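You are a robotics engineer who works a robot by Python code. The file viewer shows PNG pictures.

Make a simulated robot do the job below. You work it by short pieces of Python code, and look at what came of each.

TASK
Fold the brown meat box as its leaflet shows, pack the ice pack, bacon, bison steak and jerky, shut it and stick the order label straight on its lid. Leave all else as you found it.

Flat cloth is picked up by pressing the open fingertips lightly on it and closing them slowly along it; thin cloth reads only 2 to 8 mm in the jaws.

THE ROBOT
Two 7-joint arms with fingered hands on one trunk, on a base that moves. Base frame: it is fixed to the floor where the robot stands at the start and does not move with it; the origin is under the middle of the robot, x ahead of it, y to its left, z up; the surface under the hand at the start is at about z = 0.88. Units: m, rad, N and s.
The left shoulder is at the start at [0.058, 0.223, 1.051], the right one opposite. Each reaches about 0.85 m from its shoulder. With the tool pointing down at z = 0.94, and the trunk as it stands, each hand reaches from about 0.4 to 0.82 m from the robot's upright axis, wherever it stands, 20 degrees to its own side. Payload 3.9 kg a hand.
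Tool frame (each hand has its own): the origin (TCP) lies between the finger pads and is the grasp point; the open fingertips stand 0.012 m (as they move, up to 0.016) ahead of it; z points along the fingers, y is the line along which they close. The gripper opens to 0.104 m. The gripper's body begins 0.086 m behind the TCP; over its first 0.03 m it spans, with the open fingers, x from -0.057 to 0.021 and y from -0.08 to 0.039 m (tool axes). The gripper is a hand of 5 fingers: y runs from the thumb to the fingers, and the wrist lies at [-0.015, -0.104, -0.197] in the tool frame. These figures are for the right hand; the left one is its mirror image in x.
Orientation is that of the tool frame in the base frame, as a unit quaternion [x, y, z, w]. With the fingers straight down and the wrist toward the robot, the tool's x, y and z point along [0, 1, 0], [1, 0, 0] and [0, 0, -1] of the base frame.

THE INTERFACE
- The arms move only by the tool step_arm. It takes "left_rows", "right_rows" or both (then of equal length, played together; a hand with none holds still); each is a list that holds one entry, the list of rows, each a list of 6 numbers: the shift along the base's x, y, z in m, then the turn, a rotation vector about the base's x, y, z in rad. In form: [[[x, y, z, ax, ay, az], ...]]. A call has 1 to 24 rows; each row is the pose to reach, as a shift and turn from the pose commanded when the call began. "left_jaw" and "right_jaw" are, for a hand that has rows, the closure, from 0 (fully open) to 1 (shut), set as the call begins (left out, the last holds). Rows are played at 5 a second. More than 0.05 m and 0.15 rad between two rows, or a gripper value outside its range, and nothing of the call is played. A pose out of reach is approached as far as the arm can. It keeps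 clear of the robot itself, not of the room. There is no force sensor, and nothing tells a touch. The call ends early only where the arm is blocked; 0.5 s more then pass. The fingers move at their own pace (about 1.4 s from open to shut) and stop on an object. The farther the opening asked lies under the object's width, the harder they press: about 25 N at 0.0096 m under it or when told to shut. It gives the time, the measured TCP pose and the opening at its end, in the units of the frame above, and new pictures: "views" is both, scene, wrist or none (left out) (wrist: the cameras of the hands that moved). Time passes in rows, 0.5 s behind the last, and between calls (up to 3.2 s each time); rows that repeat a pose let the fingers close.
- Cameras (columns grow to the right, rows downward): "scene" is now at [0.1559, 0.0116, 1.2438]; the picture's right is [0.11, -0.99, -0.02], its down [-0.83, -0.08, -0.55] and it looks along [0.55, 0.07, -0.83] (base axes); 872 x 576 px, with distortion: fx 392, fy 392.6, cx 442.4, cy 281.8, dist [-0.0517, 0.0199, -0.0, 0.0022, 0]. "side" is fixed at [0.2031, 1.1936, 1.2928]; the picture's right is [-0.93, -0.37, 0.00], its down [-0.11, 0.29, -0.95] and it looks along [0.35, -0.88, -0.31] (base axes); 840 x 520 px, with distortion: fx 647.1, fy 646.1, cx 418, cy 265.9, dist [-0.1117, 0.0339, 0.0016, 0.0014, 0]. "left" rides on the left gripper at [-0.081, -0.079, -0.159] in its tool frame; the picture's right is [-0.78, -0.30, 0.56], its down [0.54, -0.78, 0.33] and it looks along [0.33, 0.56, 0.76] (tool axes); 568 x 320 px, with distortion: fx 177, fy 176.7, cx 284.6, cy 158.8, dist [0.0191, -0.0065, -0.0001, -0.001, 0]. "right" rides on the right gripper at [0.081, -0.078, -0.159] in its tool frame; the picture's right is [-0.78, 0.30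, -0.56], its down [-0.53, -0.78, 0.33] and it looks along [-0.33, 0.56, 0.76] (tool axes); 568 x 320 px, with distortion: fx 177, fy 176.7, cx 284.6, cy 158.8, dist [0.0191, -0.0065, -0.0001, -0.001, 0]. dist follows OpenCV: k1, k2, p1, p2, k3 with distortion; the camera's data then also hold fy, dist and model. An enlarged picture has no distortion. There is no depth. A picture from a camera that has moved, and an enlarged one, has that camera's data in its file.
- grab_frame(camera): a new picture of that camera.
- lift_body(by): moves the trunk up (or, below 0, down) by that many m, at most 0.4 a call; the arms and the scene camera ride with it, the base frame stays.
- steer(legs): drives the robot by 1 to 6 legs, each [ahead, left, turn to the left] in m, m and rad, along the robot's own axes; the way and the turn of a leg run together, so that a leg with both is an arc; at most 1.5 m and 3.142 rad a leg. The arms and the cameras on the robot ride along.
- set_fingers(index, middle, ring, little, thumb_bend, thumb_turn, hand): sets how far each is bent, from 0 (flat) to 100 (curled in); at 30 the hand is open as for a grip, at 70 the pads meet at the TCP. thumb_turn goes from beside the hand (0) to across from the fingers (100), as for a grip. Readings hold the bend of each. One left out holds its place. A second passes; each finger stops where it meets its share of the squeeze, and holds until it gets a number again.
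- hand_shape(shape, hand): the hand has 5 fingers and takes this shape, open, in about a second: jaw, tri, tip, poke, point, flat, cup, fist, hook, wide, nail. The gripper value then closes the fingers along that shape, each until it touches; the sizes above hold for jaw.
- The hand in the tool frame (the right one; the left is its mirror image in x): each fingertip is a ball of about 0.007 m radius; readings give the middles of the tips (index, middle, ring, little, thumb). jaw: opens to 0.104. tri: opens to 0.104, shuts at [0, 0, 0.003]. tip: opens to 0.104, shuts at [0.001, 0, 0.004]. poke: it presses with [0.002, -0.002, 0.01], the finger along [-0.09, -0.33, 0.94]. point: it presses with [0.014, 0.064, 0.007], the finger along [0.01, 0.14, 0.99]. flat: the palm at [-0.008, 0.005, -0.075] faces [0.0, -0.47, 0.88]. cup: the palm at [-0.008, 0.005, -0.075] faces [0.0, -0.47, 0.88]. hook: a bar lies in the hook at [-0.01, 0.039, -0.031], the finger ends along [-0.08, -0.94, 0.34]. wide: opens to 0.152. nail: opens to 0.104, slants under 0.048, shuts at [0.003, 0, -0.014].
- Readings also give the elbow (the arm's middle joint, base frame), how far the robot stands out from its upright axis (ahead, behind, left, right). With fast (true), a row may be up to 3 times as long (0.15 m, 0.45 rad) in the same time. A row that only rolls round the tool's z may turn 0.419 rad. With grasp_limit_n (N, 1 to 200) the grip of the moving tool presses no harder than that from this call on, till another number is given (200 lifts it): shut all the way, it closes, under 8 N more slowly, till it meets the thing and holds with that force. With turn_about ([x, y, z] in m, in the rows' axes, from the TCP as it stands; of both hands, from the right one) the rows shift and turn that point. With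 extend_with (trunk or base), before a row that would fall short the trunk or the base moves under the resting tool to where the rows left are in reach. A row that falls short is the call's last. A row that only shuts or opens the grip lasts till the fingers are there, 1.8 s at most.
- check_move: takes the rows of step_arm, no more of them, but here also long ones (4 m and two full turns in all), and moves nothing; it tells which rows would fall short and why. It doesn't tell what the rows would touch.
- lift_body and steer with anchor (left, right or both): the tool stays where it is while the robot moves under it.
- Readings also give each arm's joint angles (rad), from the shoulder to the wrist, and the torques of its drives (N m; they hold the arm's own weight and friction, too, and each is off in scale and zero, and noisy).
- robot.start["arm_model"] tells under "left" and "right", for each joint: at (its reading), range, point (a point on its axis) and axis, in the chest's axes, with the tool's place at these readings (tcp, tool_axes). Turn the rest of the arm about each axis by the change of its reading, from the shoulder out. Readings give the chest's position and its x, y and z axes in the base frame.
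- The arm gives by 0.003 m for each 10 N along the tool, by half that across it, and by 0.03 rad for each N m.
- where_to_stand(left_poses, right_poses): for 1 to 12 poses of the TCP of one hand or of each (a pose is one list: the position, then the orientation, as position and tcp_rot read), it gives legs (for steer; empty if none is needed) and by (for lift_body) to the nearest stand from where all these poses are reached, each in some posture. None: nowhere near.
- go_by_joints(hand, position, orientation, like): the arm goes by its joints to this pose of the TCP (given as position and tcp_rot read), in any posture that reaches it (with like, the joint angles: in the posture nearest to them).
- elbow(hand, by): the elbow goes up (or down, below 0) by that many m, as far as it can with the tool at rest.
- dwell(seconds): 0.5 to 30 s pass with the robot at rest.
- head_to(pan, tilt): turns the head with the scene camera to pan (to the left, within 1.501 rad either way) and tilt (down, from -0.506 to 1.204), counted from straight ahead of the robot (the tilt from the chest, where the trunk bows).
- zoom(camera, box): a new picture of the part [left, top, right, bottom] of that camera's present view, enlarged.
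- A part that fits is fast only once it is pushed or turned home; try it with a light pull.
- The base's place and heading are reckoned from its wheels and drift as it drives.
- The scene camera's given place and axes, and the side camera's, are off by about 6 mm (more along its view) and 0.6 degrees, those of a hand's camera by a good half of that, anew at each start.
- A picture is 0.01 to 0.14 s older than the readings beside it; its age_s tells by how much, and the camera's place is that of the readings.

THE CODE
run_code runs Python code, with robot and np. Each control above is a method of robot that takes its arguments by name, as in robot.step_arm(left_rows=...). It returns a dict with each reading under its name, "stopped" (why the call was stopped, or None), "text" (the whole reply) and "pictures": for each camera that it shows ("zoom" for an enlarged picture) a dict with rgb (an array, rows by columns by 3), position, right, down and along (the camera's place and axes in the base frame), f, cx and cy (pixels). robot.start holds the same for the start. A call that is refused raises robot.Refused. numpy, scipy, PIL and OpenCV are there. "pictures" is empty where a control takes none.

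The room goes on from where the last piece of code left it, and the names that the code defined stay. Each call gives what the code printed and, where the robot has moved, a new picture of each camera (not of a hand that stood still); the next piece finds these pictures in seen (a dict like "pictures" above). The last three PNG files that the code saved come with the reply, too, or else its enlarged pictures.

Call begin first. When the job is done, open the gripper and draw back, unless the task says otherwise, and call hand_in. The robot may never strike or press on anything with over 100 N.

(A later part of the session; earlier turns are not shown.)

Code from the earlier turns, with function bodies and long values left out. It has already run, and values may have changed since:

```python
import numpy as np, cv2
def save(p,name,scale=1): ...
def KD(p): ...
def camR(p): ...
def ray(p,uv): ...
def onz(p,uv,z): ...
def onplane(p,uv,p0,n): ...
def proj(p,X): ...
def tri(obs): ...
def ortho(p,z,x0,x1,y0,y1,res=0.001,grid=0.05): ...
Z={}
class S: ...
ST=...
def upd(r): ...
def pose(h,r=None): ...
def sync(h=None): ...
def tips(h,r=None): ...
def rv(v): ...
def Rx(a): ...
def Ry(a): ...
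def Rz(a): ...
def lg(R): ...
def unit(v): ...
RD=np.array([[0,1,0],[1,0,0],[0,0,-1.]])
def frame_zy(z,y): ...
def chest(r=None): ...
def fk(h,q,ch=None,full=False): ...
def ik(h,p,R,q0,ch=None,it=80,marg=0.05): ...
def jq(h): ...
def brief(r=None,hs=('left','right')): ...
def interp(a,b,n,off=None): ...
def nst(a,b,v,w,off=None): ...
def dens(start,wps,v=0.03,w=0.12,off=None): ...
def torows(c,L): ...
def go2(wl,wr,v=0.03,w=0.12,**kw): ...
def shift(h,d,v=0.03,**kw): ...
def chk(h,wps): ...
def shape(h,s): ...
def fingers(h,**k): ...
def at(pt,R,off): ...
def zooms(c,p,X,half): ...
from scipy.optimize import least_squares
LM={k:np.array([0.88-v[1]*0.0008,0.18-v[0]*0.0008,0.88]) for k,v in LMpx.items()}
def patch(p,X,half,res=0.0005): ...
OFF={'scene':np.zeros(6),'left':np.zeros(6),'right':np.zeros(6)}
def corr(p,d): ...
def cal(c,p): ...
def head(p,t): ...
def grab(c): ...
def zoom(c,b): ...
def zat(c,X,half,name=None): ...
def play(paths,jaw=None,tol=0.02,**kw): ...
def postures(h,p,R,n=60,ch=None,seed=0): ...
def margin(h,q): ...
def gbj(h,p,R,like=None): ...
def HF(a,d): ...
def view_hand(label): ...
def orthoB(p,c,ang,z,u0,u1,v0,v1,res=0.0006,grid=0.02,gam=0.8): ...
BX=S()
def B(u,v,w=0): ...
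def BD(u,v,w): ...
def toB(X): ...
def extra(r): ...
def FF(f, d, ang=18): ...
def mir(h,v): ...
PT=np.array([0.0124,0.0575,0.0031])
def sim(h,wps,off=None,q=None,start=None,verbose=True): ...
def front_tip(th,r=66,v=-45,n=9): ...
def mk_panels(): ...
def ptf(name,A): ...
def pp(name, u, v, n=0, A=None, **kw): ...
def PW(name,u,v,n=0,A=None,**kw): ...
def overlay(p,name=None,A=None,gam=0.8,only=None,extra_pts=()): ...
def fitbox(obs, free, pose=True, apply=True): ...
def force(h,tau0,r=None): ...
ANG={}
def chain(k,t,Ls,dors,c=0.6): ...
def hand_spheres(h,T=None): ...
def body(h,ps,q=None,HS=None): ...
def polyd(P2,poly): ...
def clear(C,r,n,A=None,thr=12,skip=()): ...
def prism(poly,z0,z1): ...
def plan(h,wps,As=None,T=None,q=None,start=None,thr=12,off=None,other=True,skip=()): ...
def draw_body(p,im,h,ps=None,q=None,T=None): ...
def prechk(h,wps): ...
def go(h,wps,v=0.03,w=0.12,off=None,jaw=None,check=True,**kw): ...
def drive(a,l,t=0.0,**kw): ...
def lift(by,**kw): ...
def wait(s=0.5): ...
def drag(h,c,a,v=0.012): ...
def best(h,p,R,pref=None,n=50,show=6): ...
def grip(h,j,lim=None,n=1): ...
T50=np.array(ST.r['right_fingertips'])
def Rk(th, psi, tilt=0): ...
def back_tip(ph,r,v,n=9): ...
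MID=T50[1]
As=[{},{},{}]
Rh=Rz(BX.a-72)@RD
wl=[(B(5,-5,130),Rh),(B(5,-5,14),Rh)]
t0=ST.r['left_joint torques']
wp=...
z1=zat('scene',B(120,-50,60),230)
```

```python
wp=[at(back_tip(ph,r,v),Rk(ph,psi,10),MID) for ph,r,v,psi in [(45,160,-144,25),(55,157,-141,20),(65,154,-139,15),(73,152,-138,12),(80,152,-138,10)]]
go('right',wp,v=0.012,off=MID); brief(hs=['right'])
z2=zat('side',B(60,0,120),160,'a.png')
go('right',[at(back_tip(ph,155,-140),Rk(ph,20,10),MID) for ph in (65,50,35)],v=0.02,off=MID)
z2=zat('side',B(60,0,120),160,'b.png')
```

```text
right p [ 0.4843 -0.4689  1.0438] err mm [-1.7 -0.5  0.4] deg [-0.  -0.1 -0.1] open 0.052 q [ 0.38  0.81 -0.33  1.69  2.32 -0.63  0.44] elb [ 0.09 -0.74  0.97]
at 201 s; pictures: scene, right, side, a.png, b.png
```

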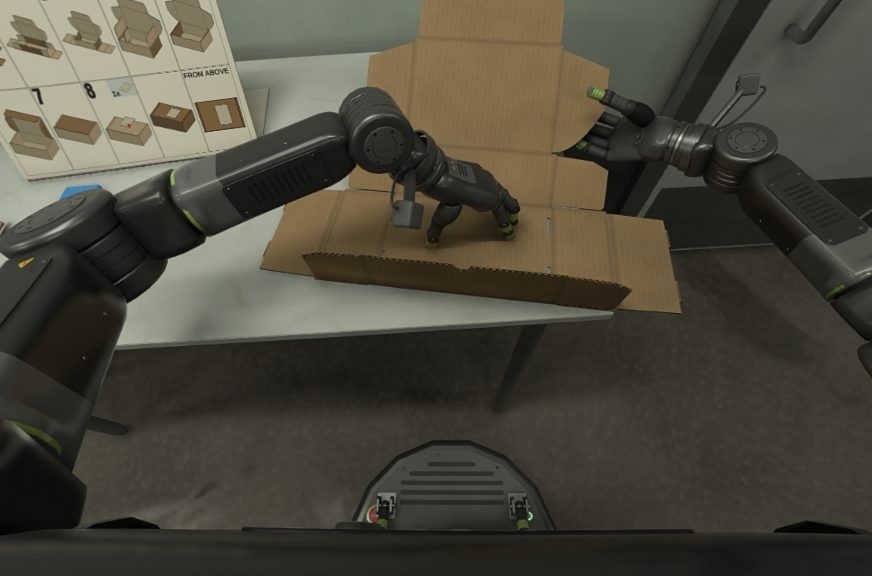

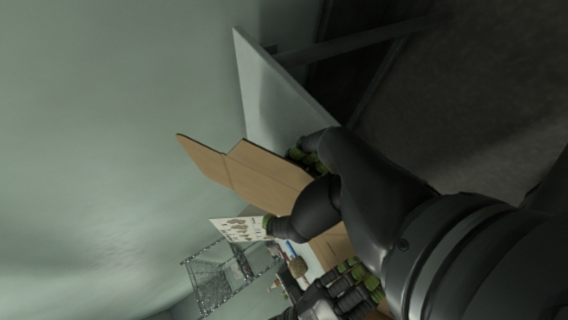

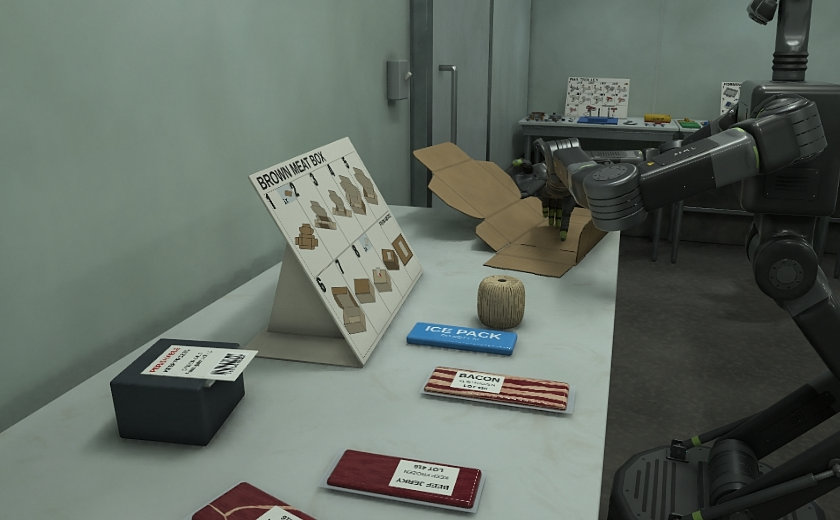

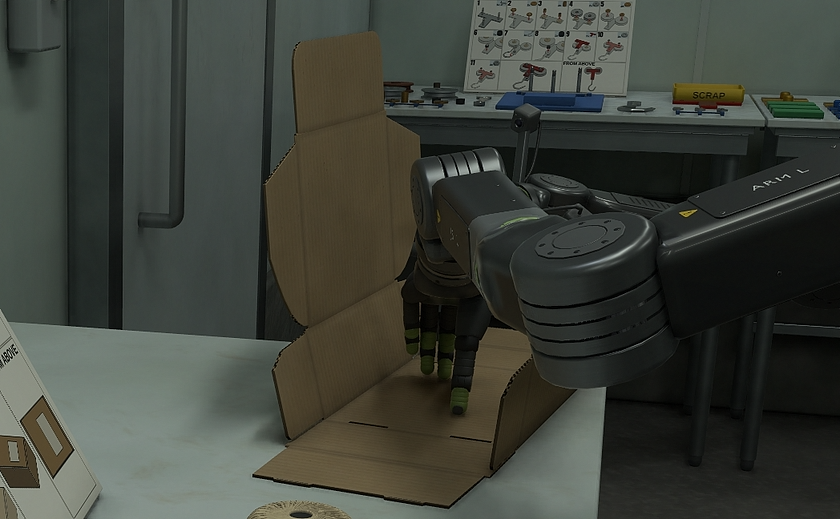

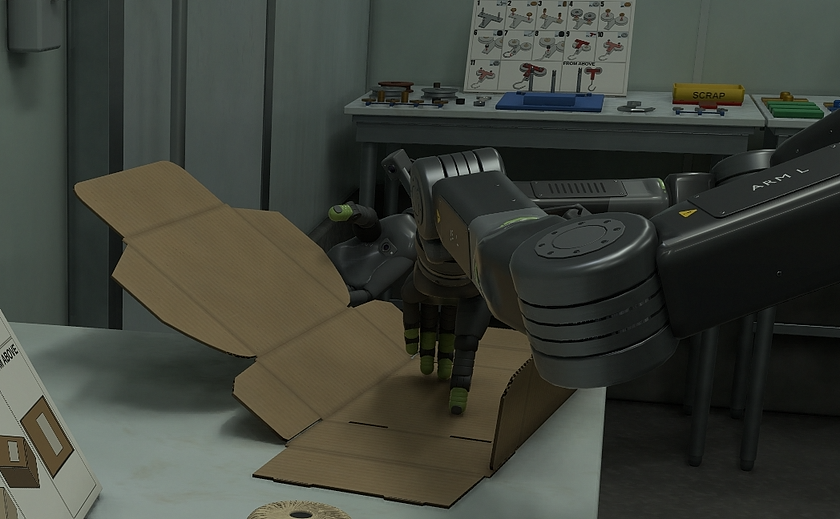

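```python
ANG['K']=32;ANG['D']=3
c=ST.cmd['left']
Rh2=Rz(BX.a-75)@RD
go('left',[(c[0]+[0,0,0.11],c[1]),(B(-42,240,120),Rh2)],jaw=0.22)
for K,D in [(110,18),(132,18),(140,18)]:
    plan('left',[(B(-42,240,10),Rh2)],[{'K':K,'D':D}],thr=20)
wp=[];As=[]
for ph,r,v,psi in [(60,150,-138,18),(80,148,-136,10),(100,146,-136,5),(120,146,-136,0),(140,146,-136,0),(148,146,-136,0)]:
    wp.append(at(back_tip(ph,r,v),Rk(min(ph,95+(ph-95)*0.7),psi,10),MID)); As.append({'K':ph-7,'D':16})
plan('right',wp,As,thr=8); print(chk('right',wp)[:200])
```

```text
0 [ 1.   1.  -1.1  1.8  1.8 -1.2 -0.9] m0.71  Ol:midT -1,idxT -1,ringT 4  Sl:midT 7,ringT 9,idxT 11  Il:thT -0,th3 7,midT 14  table:midT 1,idxT 2,thT 2 
0 [ 1.   1.  -1.1  1.8  1.8 -1.2 -0.9] m0.71  Dl:idx1 9,mid1 13,palm 18  Ol:midT -1,idxT -1,ringT 4  Sl:midT 7,ringT 9,idxT 11  Il:thT -0,th3 7,midT 14  table:midT 1,idxT 2,thT 2 
0 [ 1.   1.  -1.1  1.8  1.8 -1.2 -0.9] m0.71  Kl:lit3 16,lit2 17  Dl:idx1 3,mid1 10,mid2 15  Ol:midT -1,idxT -1,ringT 4  Sl:midT 7,ringT 9,idxT 11  Il:thT -0,th3 7,midT 14  table:midT 1,idxT 2,thT 2 
0 [ 0.5  0.8 -0.5  1.5  2.4 -0.6  0.7] m0.50  Dr:ringT -0,lit3 1,midT 1 
1 [ 0.4  0.8 -0.3  1.7  2.3 -0.6  0.4] m0.50  Dr:ringT -1,midT 1,lit3 1 
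2 [ 0.2  0.7 -0.2  1.8  2.3 -0.7  0.1] m0.53  Dr:ringT -1,lit3 0,midT 1 
3 [-0.   0.7 -0.   1.9  2.3 -0.7 -0.2] m0.56  Dr:ringT -3,lit3 -2,litT -2 
4 [-0.1  0.5  0.1  1.9  2.3 -0.9 -0.6] m0.55  Fr:th2 -3,th3 -2,th1 7  Dr:lit3 -6,litT -6,ringT -5 
5 [-0.2  0.4  0.1  1.8  2.3 -1.  -0.7] m0.54  Fr:th3 -8,th2 -7,thT -5  Dr:lit3 -7,litT -7,ringT -6  Ir:flange -4 
every row is in reach | right fingertips at the last pose, as now bent (base frame): [[0.353, -0.437, 0.979], [0.364, -0.439, 0.966], [0.376, -0.444, 0.954], [0.388, -0.457, 0.947], [0.307, -0.445, 0.
at 207 s; pictures: scene, left, side
```

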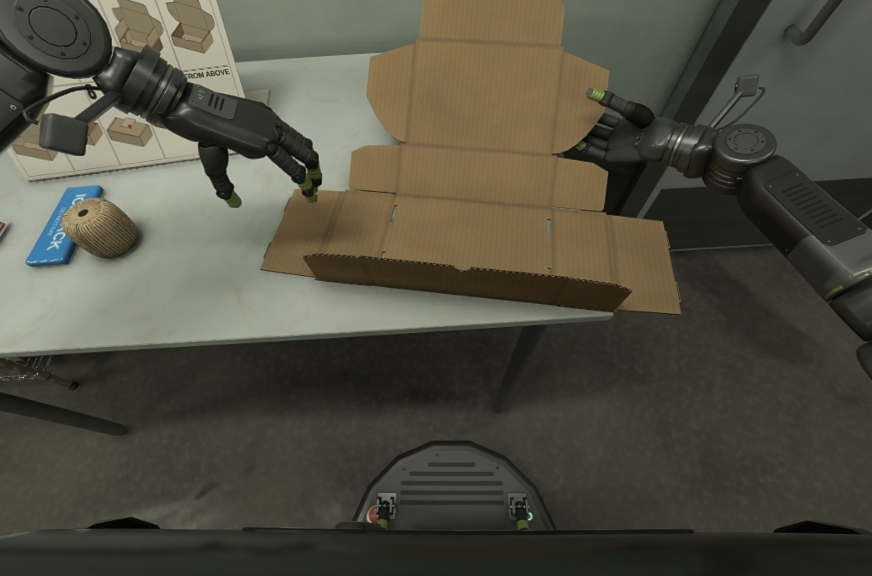

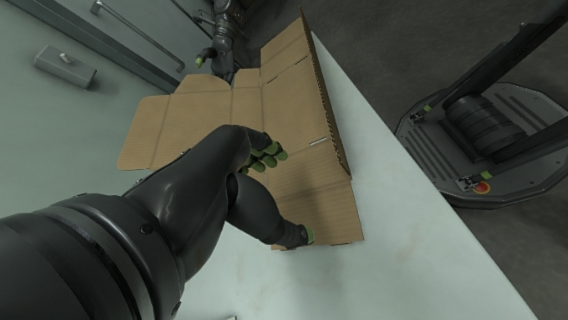

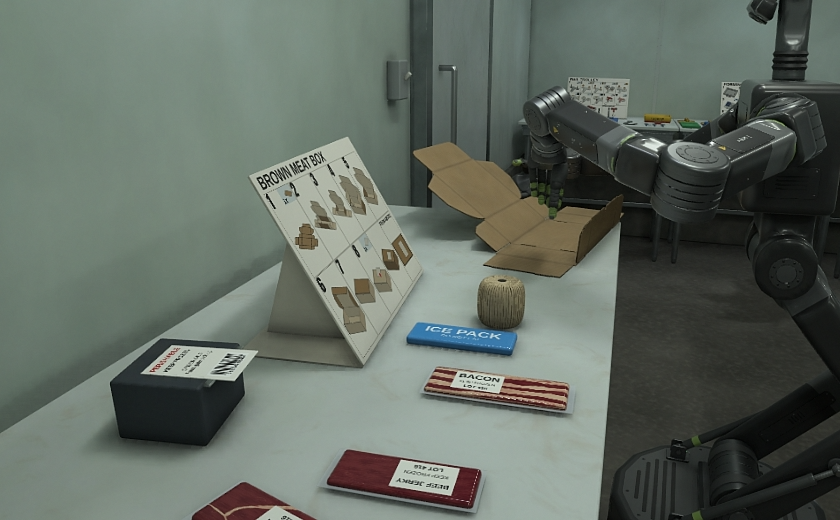

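```python
Rh2=Rz(BX.a-75)@Ry(-6)@RD
Rh2=Rz(BX.a-75)@RD
go('left',[(B(-42,246,14),Rh2)]); t0=ST.r['left_joint torques']
go('left',[(B(-42,246,3),Rh2)],v=0.005); print(force('left',t0),toB(tips('left'))[[0,1,4]])
def kpath(L):
    wp=[];As=[]
    for ph,r,v,psi,tl in L:
        wp.append(at(back_tip(ph,r,v),Rk(ph+(6 if ph>70 else 0),psi,tl),MID)); As.append({'K':ph-7,'D':16})
    return wp,As
KL=[(48,152,-139,20,12),(60,150,-138,18,15),(70,149,-137,14,18),(80,148,-136,10,22),(90,147,-135,8,26),(100,146,-134,5,30),(110,146,-133,3,33),(120,146,-132,0,36),(130,146,-131,0,38),(140,146,-130,0,40),(148,146,-130,0,42)]
wp,As=kpath(KL)
plan('right',wp,As,thr=10); print(chk('right',wp)[:200])
```

```text
[-2.4666  1.7047 16.4102] [[-36.5668 200.7558   9.0326]
 [-20.1367 205.4888   9.5889]
 [-55.3121 294.7198   9.3753]]
0 [ 0.7  0.8 -0.6  1.4  2.4 -0.6  0.9] m0.49  Dr:ringT 0,midT 2,lit2 2 
1 [ 0.6  0.8 -0.5  1.4  2.4 -0.7  0.7] m0.44  Dr:ringT -0,midT 1,litT 3 
2 [ 0.5  0.7 -0.4  1.4  2.4 -0.8  0.5] m0.44  Dr:ringT -0,midT 1,litT 4 
3 [ 0.5  0.7 -0.3  1.4  2.4 -1.   0.2] m0.44  Dr:midT 1,ringT 2,idxT 3 
4 [ 0.5  0.7 -0.3  1.4  2.4 -1.1  0. ] m0.45  Dr:midT 1,ringT 2,idxT 2 
5 [ 0.5  0.7 -0.3  1.5  2.4 -1.2 -0.1] m0.47  D:midT 10  Dr:midT 1,ringT 2,idxT 2 
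6 [ 0.5  0.7 -0.2  1.5  2.3 -1.2 -0.2] m0.50  D:midT 9,idxT 10  Dr:midT 1,ringT 2,idxT 2 
7 [ 0.4  0.7 -0.2  1.6  2.3 -1.2 -0.4] m0.55  D:midT 8,idxT 8  Dr:midT 1,ringT 2,idxT 2 
8 [ 0.3  0.7 -0.2  1.7  2.3 -1.3 -0.5] m0.59  D:midT 7,idxT 8  Dr:midT 1,idxT 2,ringT 2 
9 [ 0.3  0.7 -0.1  1.7  2.2 -1.3 -0.7] m0.62  D:midT 7,idxT 7,ringT 9  Dr:midT 1,idxT 2,ringT 2 
10 [ 0.2  0.7 -0.1  1.8  2.2 -1.3 -0.8] m0.66  D:midT 7,idxT 7,ringT 9  Dr:midT 1,idxT 2,ringT 2 
every row is in reach | right fingertips at the last pose, as now bent (base frame): [[0.35, -0.43, 0.974], [0.365, -0.432, 0.966], [0.381, -0.437, 0.961], [0.398, -0.447, 0.964], [0.328, -0.474, 0.92
at 209 s; pictures: scene, left, side
```

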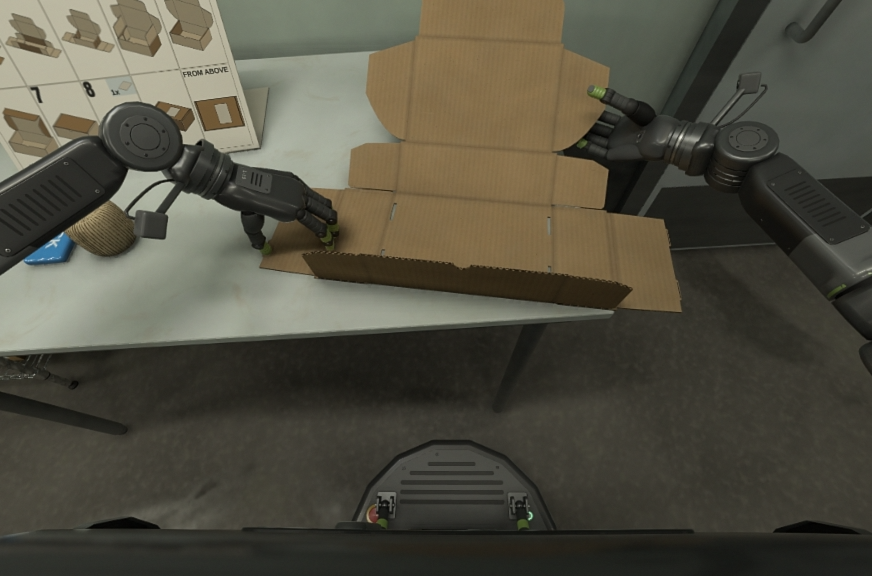

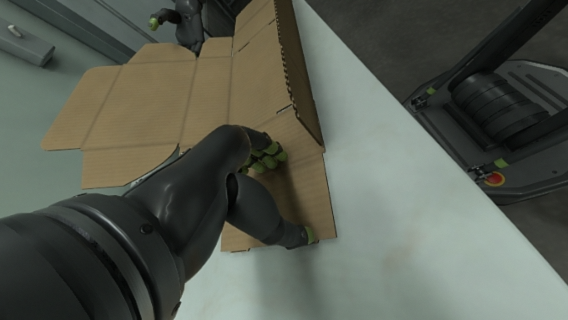

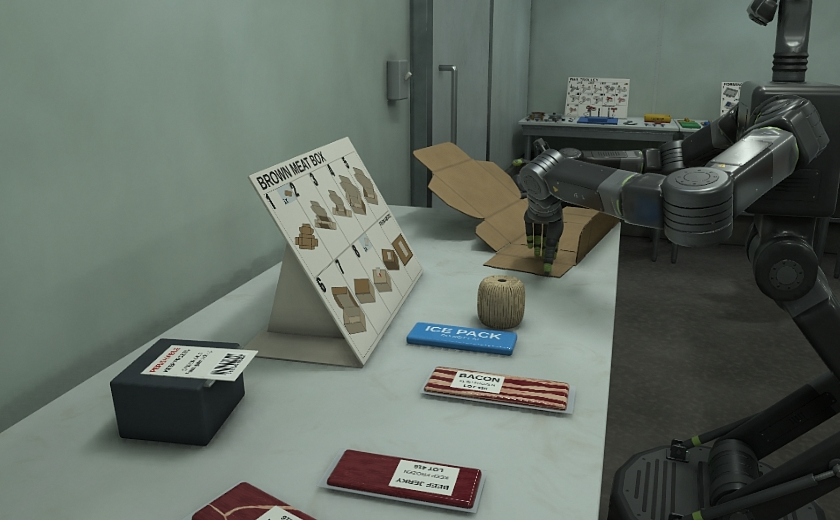

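```python
go('right',wp[:7],v=0.012,off=MID); brief(hs=['right'])
ANG['K']=103;ANG['D']=14
z1=zat('scene',B(20,0,90),260); overlay(z1,'a.png')
```

```text
right p [ 0.4115 -0.4646  1.0214] err mm [-0.1 -0.9  2.3] deg [ 0.1 -0.1 -0. ] open 0.0521 q [ 0.44  0.71 -0.23  1.52  2.34 -1.24 -0.25] elb [ 0.12 -0.72  0.95]
at 214 s; pictures: scene, right, side, a.png
```

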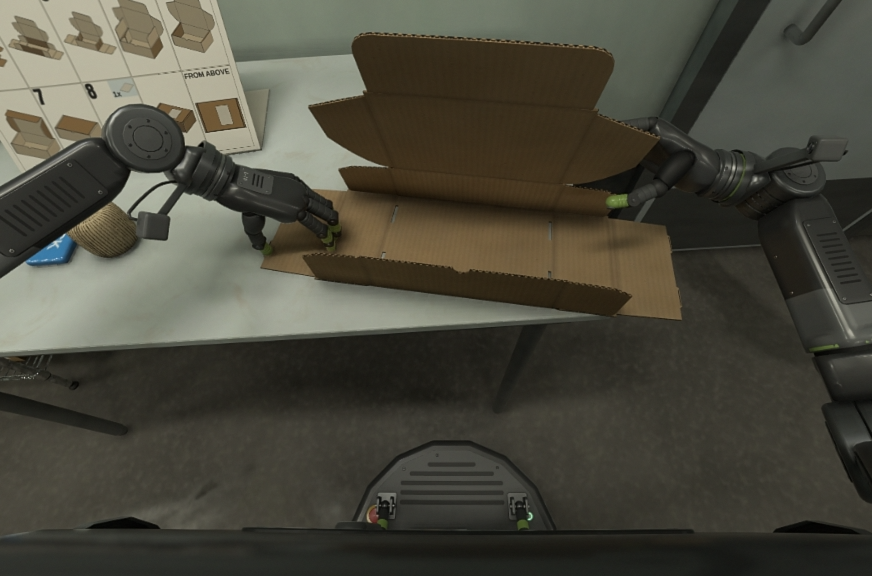

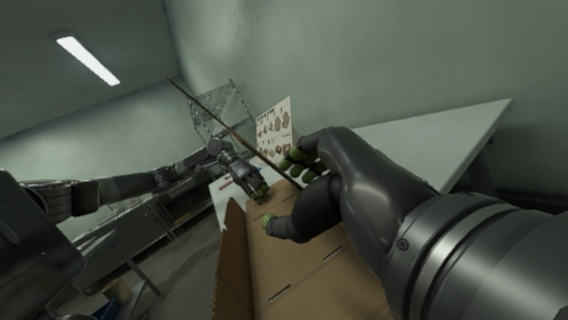

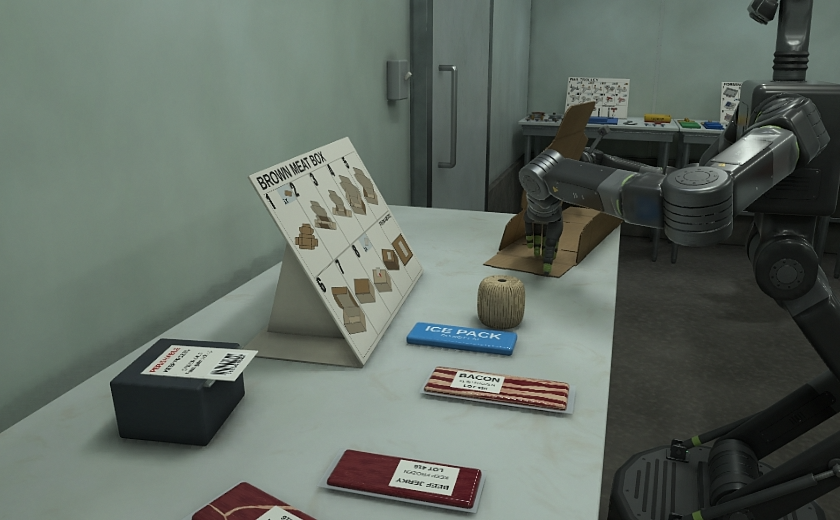

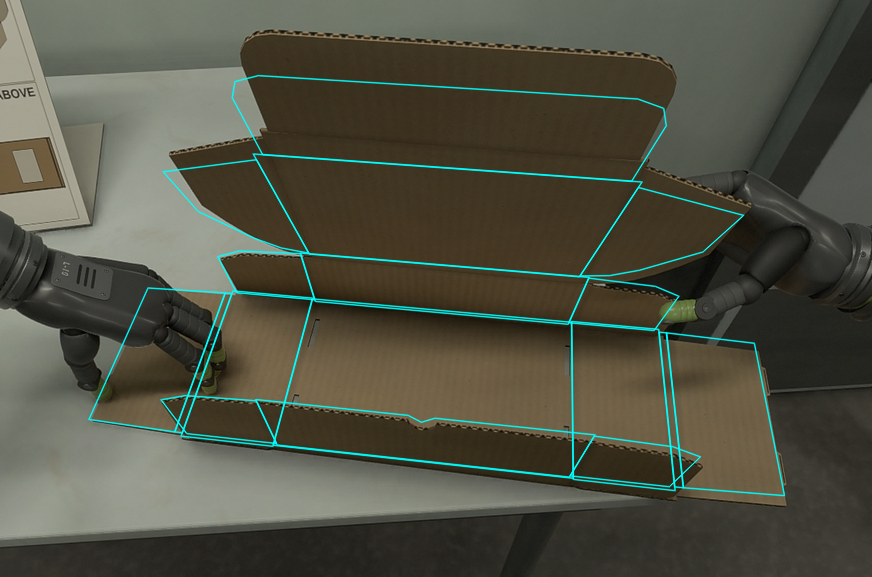

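```python
fitbox([(z1,'Fl',-152,207,(163,401)),(z1,'Fr',-152,-207,(701,466)),(z1,'Ir',-81,-300,(786,504)),(z1,'Ir',81,-300,(756,353)),(z1,'Il',-81,300,(90,420)),(z1,'Dr',306,-191,(750,206)),(z1,'Dl',306,191,(170,154)),(z1,'Kl',152,207,(219,256)),(z1,'D',339,118,(260,131)),(z1,'D',339,-118,(648,162))],['F','K','D'])
wp,As=kpath(KL[7:9]+[(138,146,-130,0,40)])
go('right',wp,v=0.012,off=MID); brief(hs=['right'])
ANG['K']=133
z1=zat('scene',B(20,0,90),260); overlay(z1,'a.png')
wb,_=kpath([(125,146,-131,0,37),(110,146,-133,3,33),(95,147,-135,8,26),(80,148,-136,10,22),(70,149,-137,14,18)])
go('right',wb,v=0.015,off=MID); wait(1)
ANG['K']=88;ANG['D']=0
z1=zat('scene',B(20,0,120),300); overlay(z1,'b.png')
```

```text
fit {'F': np.float64(83.9), 'K': np.float64(101.8), 'D': np.float64(10.1)} [ 0.4085 -0.3101  0.8825] -8.5 res [1.5 0.7 1.7 3.1 0.8 1.9 1.  1.4 0.7 0.2]
right p [ 0.3477 -0.4564  0.9746] err mm [-0.8 -0.2  0.9] deg [ 0.2  0.1 -0.4] open 0.0521 q [ 0.23  0.74 -0.11  1.76  2.22 -1.25 -0.66] elb [ 0.06 -0.73  0.94]
at 222 s; pictures: scene, right, side, a.png, b.png
```

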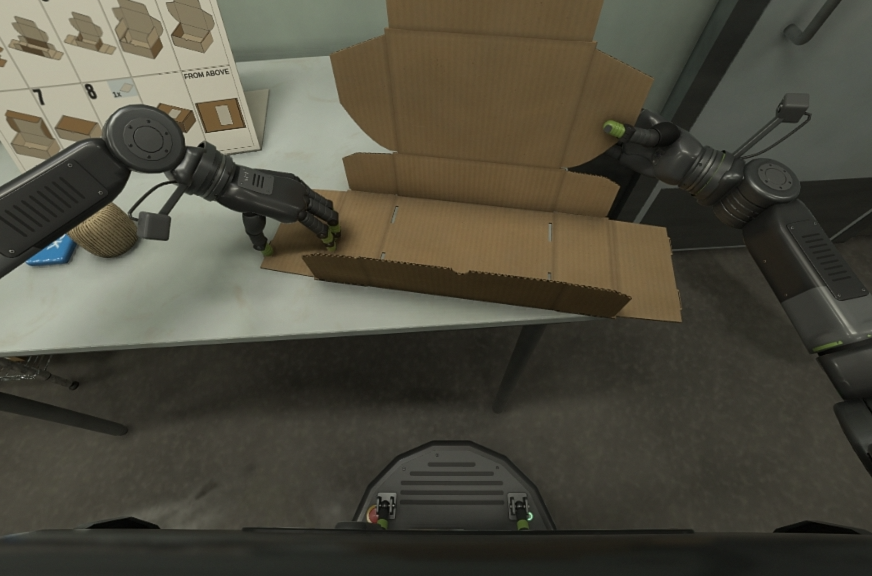

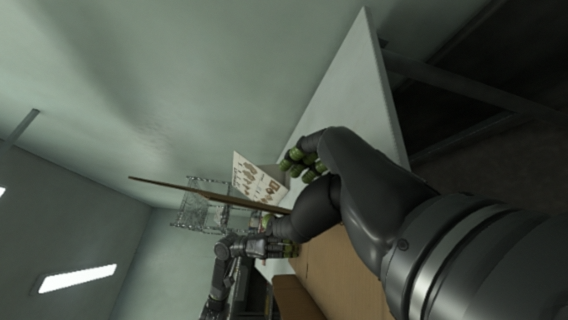

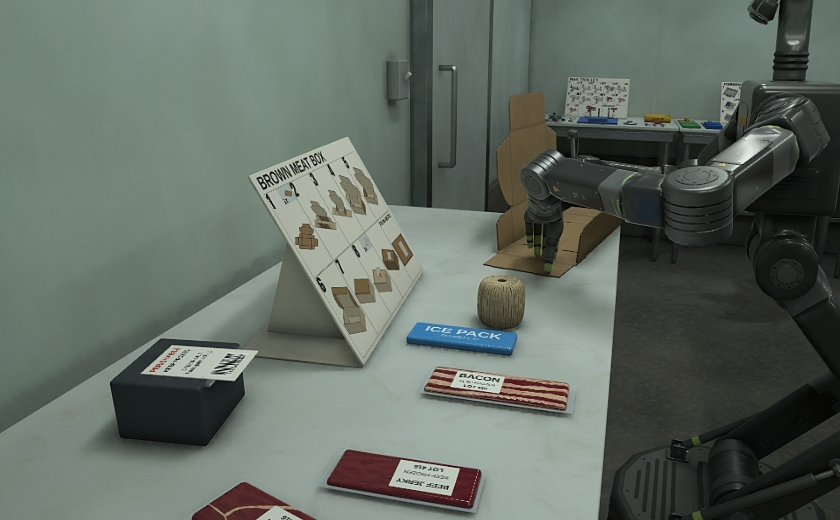

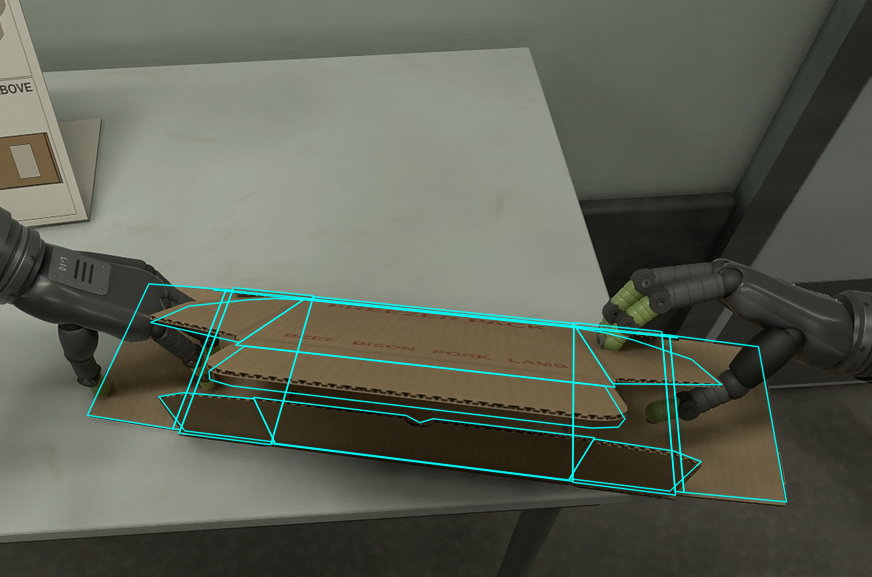

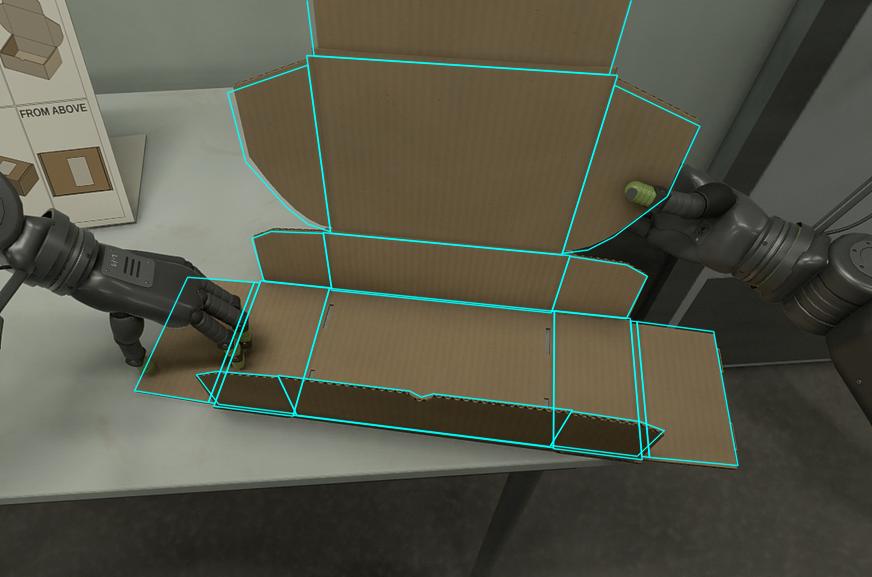

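```python
wp,As=kpath(KL[4:9]+[(142,146,-130,0,41)])
go('right',wp,v=0.015,off=MID); wait(0.5)
wb,_=kpath([(125,146,-131,0,37),(110,146,-133,3,33),(95,147,-135,8,26),(80,148,-136,10,22)])
go('right',wb,v=0.015,off=MID)
wb,_=kpath([(80,148,-215,10,22)]); go('right',wb,v=0.02)
go('right',[(B(20,-270,190),Rz(35)@Rx(45)@RD)])
c=ST.cmd['left']; go('left',[(c[0]+[0,0,0.16],c[1])])
drive(-0.09,-0.02); brief(); head(0,0.85)
ANG['K']=90
z1=zat('scene',B(20,0,100),280); overlay(z1,'a.png')
z2=zat('side',B(20,0,120),160); overlay(z2,'b.png')
```

```text
drive None [-0.1128, -0.3041, 0.005] []
left p [ 0.3142 -0.079   1.0449] err mm [0. 0. 0.] deg [0. 0. 0.] open 0.0834 q [ 1.33  1.04 -0.99  1.78  1.93 -1.43 -0.7 ] elb [0.08 0.19 1.14]
right p [ 0.2963 -0.6019  1.0714] err mm [0. 0. 0.] deg [0. 0. 0.] open 0.052 q [ 0.78  1.09 -0.31  1.6   2.06 -1.54  0.06] elb [ 0.02 -0.82  1.08]
at 237 s; pictures: scene, right, left, side, a.png, b.png
```

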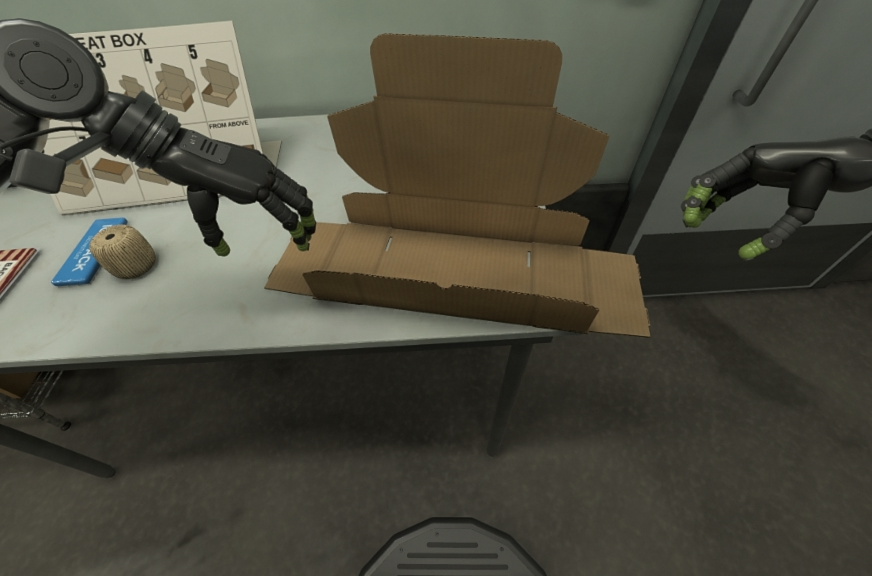

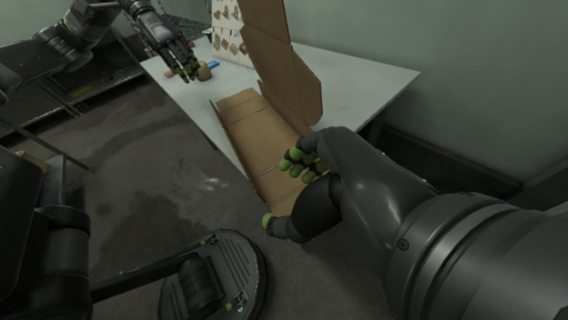

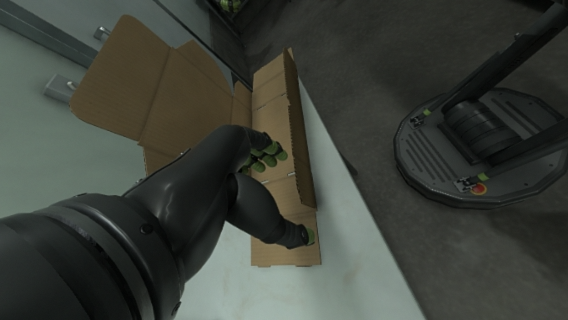

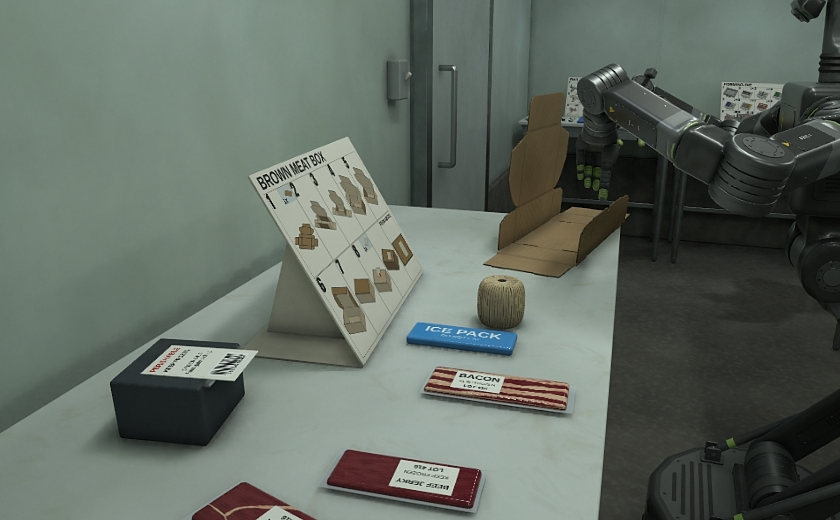

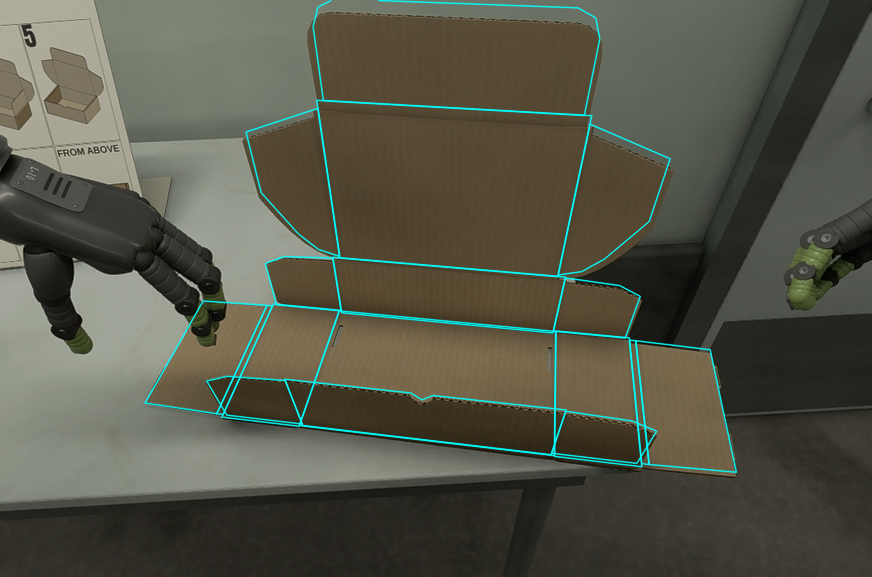

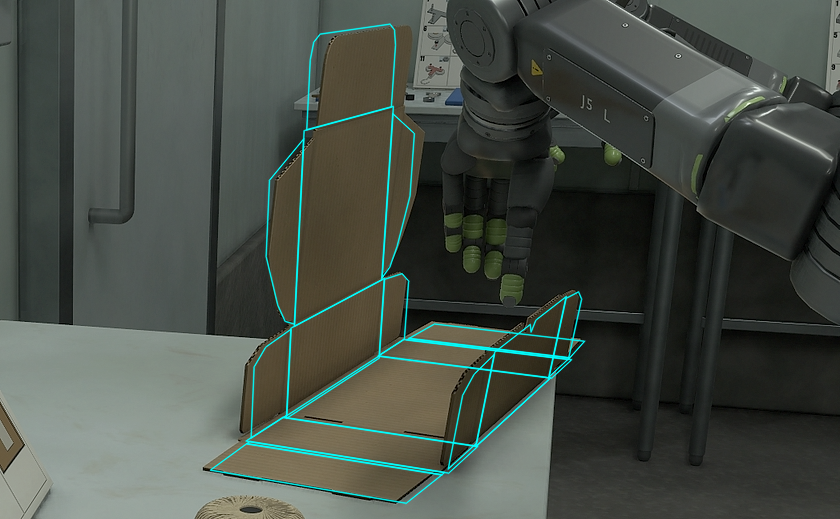

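```python
sp={'Lin_n':(512,402),'Lin_f':(250,358),'Lout_n':(562,356),'FLa':(672,371),'BLa':(203,298),'Rin_n':(713,166),'FRa':(786,203),'sLn':(535,303),'sLf':(401,284),'sRn':(622,211),'sRf':(503,197)}
def f(d):
    q=corr(Z[0],d); return np.r_[np.concatenate([proj(q,LM[k]+[0,0,0.0015])[0]-uv for k,uv in sp.items()]),d/np.array([.005]*3+[.01]*3)]
s=least_squares(f,np.zeros(6),x_scale=0.001,loss='soft_l1'); print(s.x,np.round(s.fun,1)); OFF['side']=s.x
fitbox([(z1,'Fl',-152,207,(207,381)),(z1,'Fr',-152,-207,(657,434)),(z1,'Ir',-81,-300,(737,475)),(z1,'Ir',81,-300,(711,351)),(z1,'Il',-81,300,(146,403)),(z1,'Dr',306,-191,(673,168)),(z1,'Dl',306,191,(242,140)),(z1,'Kl',152,207,(266,264)),(z1,'Kr',152,-207,(641,298))],['F','K','D'])
Rh=Rz(BX.a-85)@RD
wl=[(B(2,25,140),Rh),(B(2,25,14),Rh)]
plan('left',wl,[{},{'F':138}],thr=15)
shape('right','point')
Rf=FF(BD(0.4,1,-0.35),BD(1,-0.4,0.3))
wp=[(B(-160,-150,140),Rf),at(front_tip(70,v=-70),Rf,PT),at(front_tip(100,v=-70),Rf,PT),at(front_tip(138,v=-70),Rf,PT)]
plan('right',wp,[{},{},{'F':100},{'F':138}]); print(chk('right',wp)[:200])
```

```text
[ 0.0027  0.0014  0.     -0.0012 -0.0019 -0.0061] [-2.4  0.4  0.8 -1.5  1.3  0.6  1.2 -0.6  1.5 -1.6  0.3 -0.5  0.7 -1.4 -1.6  2.2 -3.   1.1 -1.3  1.  -0.5  0.2  0.5  0.3  0.  -0.1 -0.2 -0.6]
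fit {'F': np.float64(83.6), 'K': np.float64(90.5), 'D': np.float64(4.5)} [ 0.4068 -0.3109  0.8825] -8.77 res [0.6 0.5 0.5 0.4 0.9 0.5 0.4 0.4 0.4]
0 [ 1.5  0.4 -1.1  1.2  1.8 -1.4 -0.8] m0.58  D:lit1 11,palm 11  T:wrist 14,palm 15 
1 [ 1.3  0.4 -1.2  1.2  1.7 -1.2 -0.9] m0.63  floor:midT 3,idxT 3,thT 4  F:th2 4,idx1 14,idx2 14  table:midT 6,idxT 6,thT 7 
0 [-0.2  0.9  0.   2.5  1.  -0.5  1.1] m0.05 E0.021  
1 [-0.3  0.4 -0.2  2.4  0.7 -0.6  0.8] m0.05  F:idxT 7,idx3 9 
2 [-0.2  0.4 -0.2  2.3  0.8 -0.6  0.9] m0.17  F:idxT -7,idx3 -5,idx2 0  Fr:idx2 10,idx1 12 
3 [-0.1  0.4 -0.3  2.2  0.8 -0.6  0.8] m0.28  floor:lit2 9  F:idxT -2,idx3 1,ring2 3  Fr:lit2 -4,lit1 -3,ring1 3  Or:lit2 7,lit1 8,lit3 12  table:lit2 10,lit1 11,lit3 11 
right hand would fall short: row 1 (row 1: joint 4 at its end (1 is at the shoulder); short by 0.009 m and 0.035 rad; another posture of the arm reaches the last pose; with extend_with the robot looks
at 239 s; pictures: scene, right, side
```

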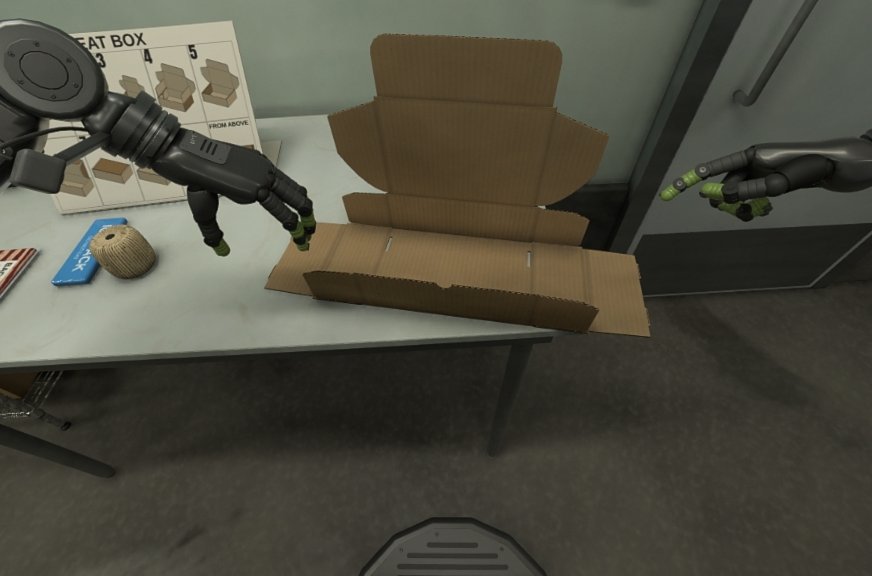

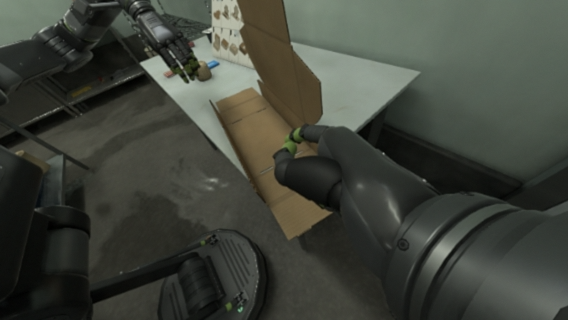

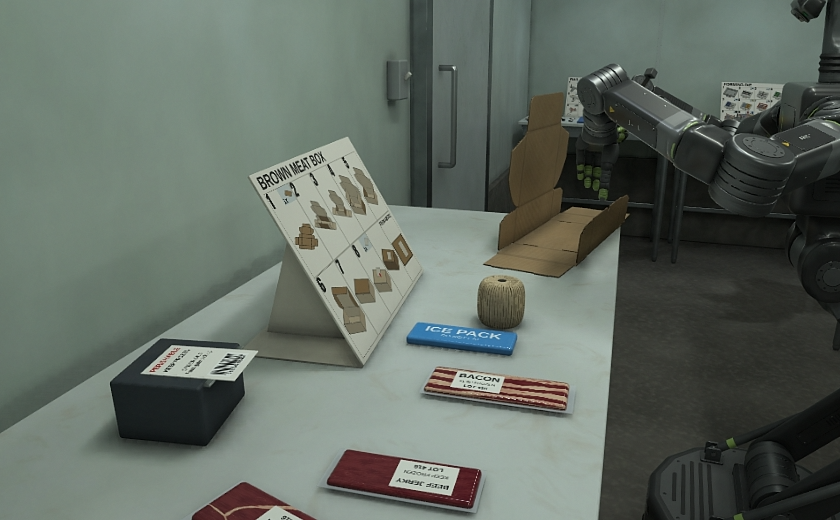

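```python
wait(1.0); print(ST.r['right_fingertips'],ST.r['right_bend'])
wl=[(B(-10,120,150),Rh),(B(-8,25,110),Rh),(B(8,25,60),Rh),(B(8,25,14),Rh)]
plan('left',wl,[{},{},{},{'F':138}],thr=15)
go('left',wl,jaw=0.0); t0=ST.r['left_joint torques']
go('left',[(B(8,25,3.5),Rh)],v=0.005); print(force('left',t0),toB(tips('left'))[[0,1,4]])
PT=np.array(ST.r['right_fingertips'][0])
Rf=FF(BD(0.3,1,-0.45),BD(1,-0.3,0.3)); Rf2=FF(BD(0.35,1,-0.65),BD(1,-0.35,0.4))
wp=[at(B(-120,-110,130),Rf,PT),at(front_tip(70,v=-70),Rf,PT),at(front_tip(100,v=-70),Rf,PT),at(front_tip(138,v=-70),Rf2,PT)]
plan('right',wp,[{},{},{'F':100},{'F':138}]); print(chk('right',wp)[:200])
```

```text
[[0.0131, 0.0623, -0.0001], [-0.0101, -0.0067, -0.058], [-0.0236, -0.0108, -0.0628], [-0.0368, -0.0103, -0.067], [0.0168, 0.0313, -0.0262]] [29.0, 100.0, 100.0, 100.0, 99.0, 87.0]
0 [ 1.4  0.5 -1.1  1.3  1.8 -1.5 -0.9] m0.49   
1 [ 1.4  0.4 -1.2  1.3  1.7 -1.4 -0.8] m0.53   
2 [ 1.3  0.3 -1.2  1.2  1.7 -1.3 -0.9] m0.67  D:wrist 9,lit1 12,palm 12  T:wrist 9  Dl:wrist 11 
3 [ 1.3  0.3 -1.2  1.2  1.7 -1.3 -1. ] m0.72  floor:midT 3,idxT 3,thT 4  F:th2 10  D:wrist 12  Dl:wrist 11  table:midT 6,idxT 6,thT 7 
[-1.2293  2.7396 12.7883] [[  6.5762 -34.6716   7.9749]
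 [ 23.8067 -35.4287   8.8282]
 [  1.5846  81.8708   8.3356]]
0 [-0.1  0.9 -0.2  2.5  1.  -0.6  1.1] m0.05 E0.021  
1 [-0.2  0.6 -0.3  2.4  0.7 -0.6  1. ] m0.05   
2 [-0.1  0.6 -0.3  2.3  0.8 -0.7  1. ] m0.16  F:idxT 1,idx3 2,idx2 6 
3 [ 0.1  0.6 -0.4  2.2  0.7 -0.8  1. ] m0.23  F:idxT 1,idx3 4  Fr:lit2 11,lit1 12 
right hand would fall short: row 1 (row 1: joint 4 at its end (1 is at the shoulder); short by 0.012 m and 0.035 rad; another posture of the arm reaches the last pose; with extend_with the robot looks
at 245 s; pictures: scene, left, side
```

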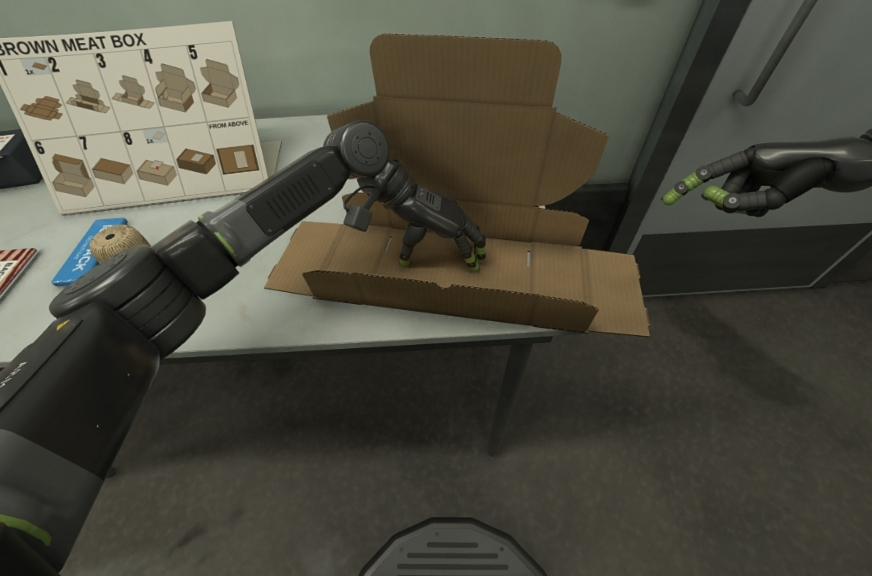

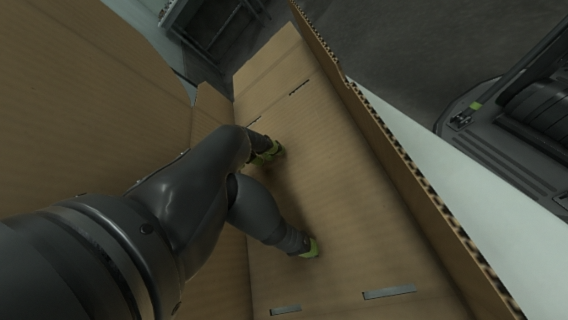

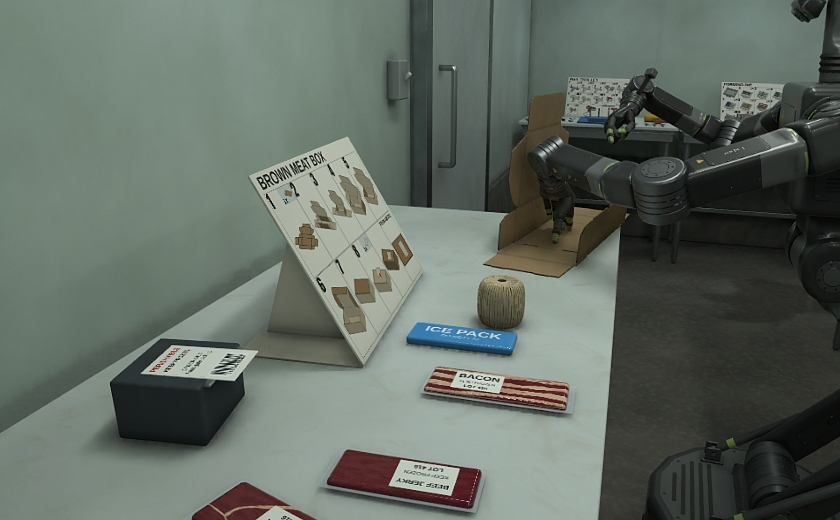

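```python
Rf0=FF(BD(0.1,1,-0.3),BD(1,-0.1,0.3)); Rf=FF(BD(0.2,1,-0.35),BD(1,-0.2,0.3))
wp=[at(B(-112,-110,125),Rf0,PT),at(front_tip(70,v=-70),Rf,PT)]
plan('right',wp); go('right',wp,off=PT); PT=np.array(ST.r['right_fingertips'][0]); print(PT)
def slerp(A,Bm,t): return rv(lg(Bm@A.T)*t)@A
ths=[80,90,100,110,120,129,137]
go('right',[at(front_tip(t,v=-70),slerp(Rf,Rf2,max(0,(t-90)/47)),PT) for t in ths],v=0.012,off=PT); print(toB(tips('right'))[0],toB(front_tip(137,v=-70)))
ANG['F']=137
z1=zat('scene',B(0,0,50),200); overlay(z1,'a.png')
go('right',[at(front_tip(t,v=-70),slerp(Rf,Rf2,max(0,(t-90)/47)),PT) for t in [120,100,85,72]],v=0.02,off=PT); wait(1)
ANG['F']=90
z1=zat('scene',B(0,0,50),200); overlay(z1,'b.png')
```

```text
0 [-0.1  1.1 -0.3  2.3  1.7 -0.3  0.5] m0.19   
1 [-0.1  0.8 -0.4  2.3  1.  -0.4  0.9] m0.19   
[ 0.0131  0.0623 -0.0001]
[-50.0976 -66.1848  54.4678] [-44.3686 -70.      50.0941]
at 257 s; pictures: scene, right, side, a.png, b.png
```

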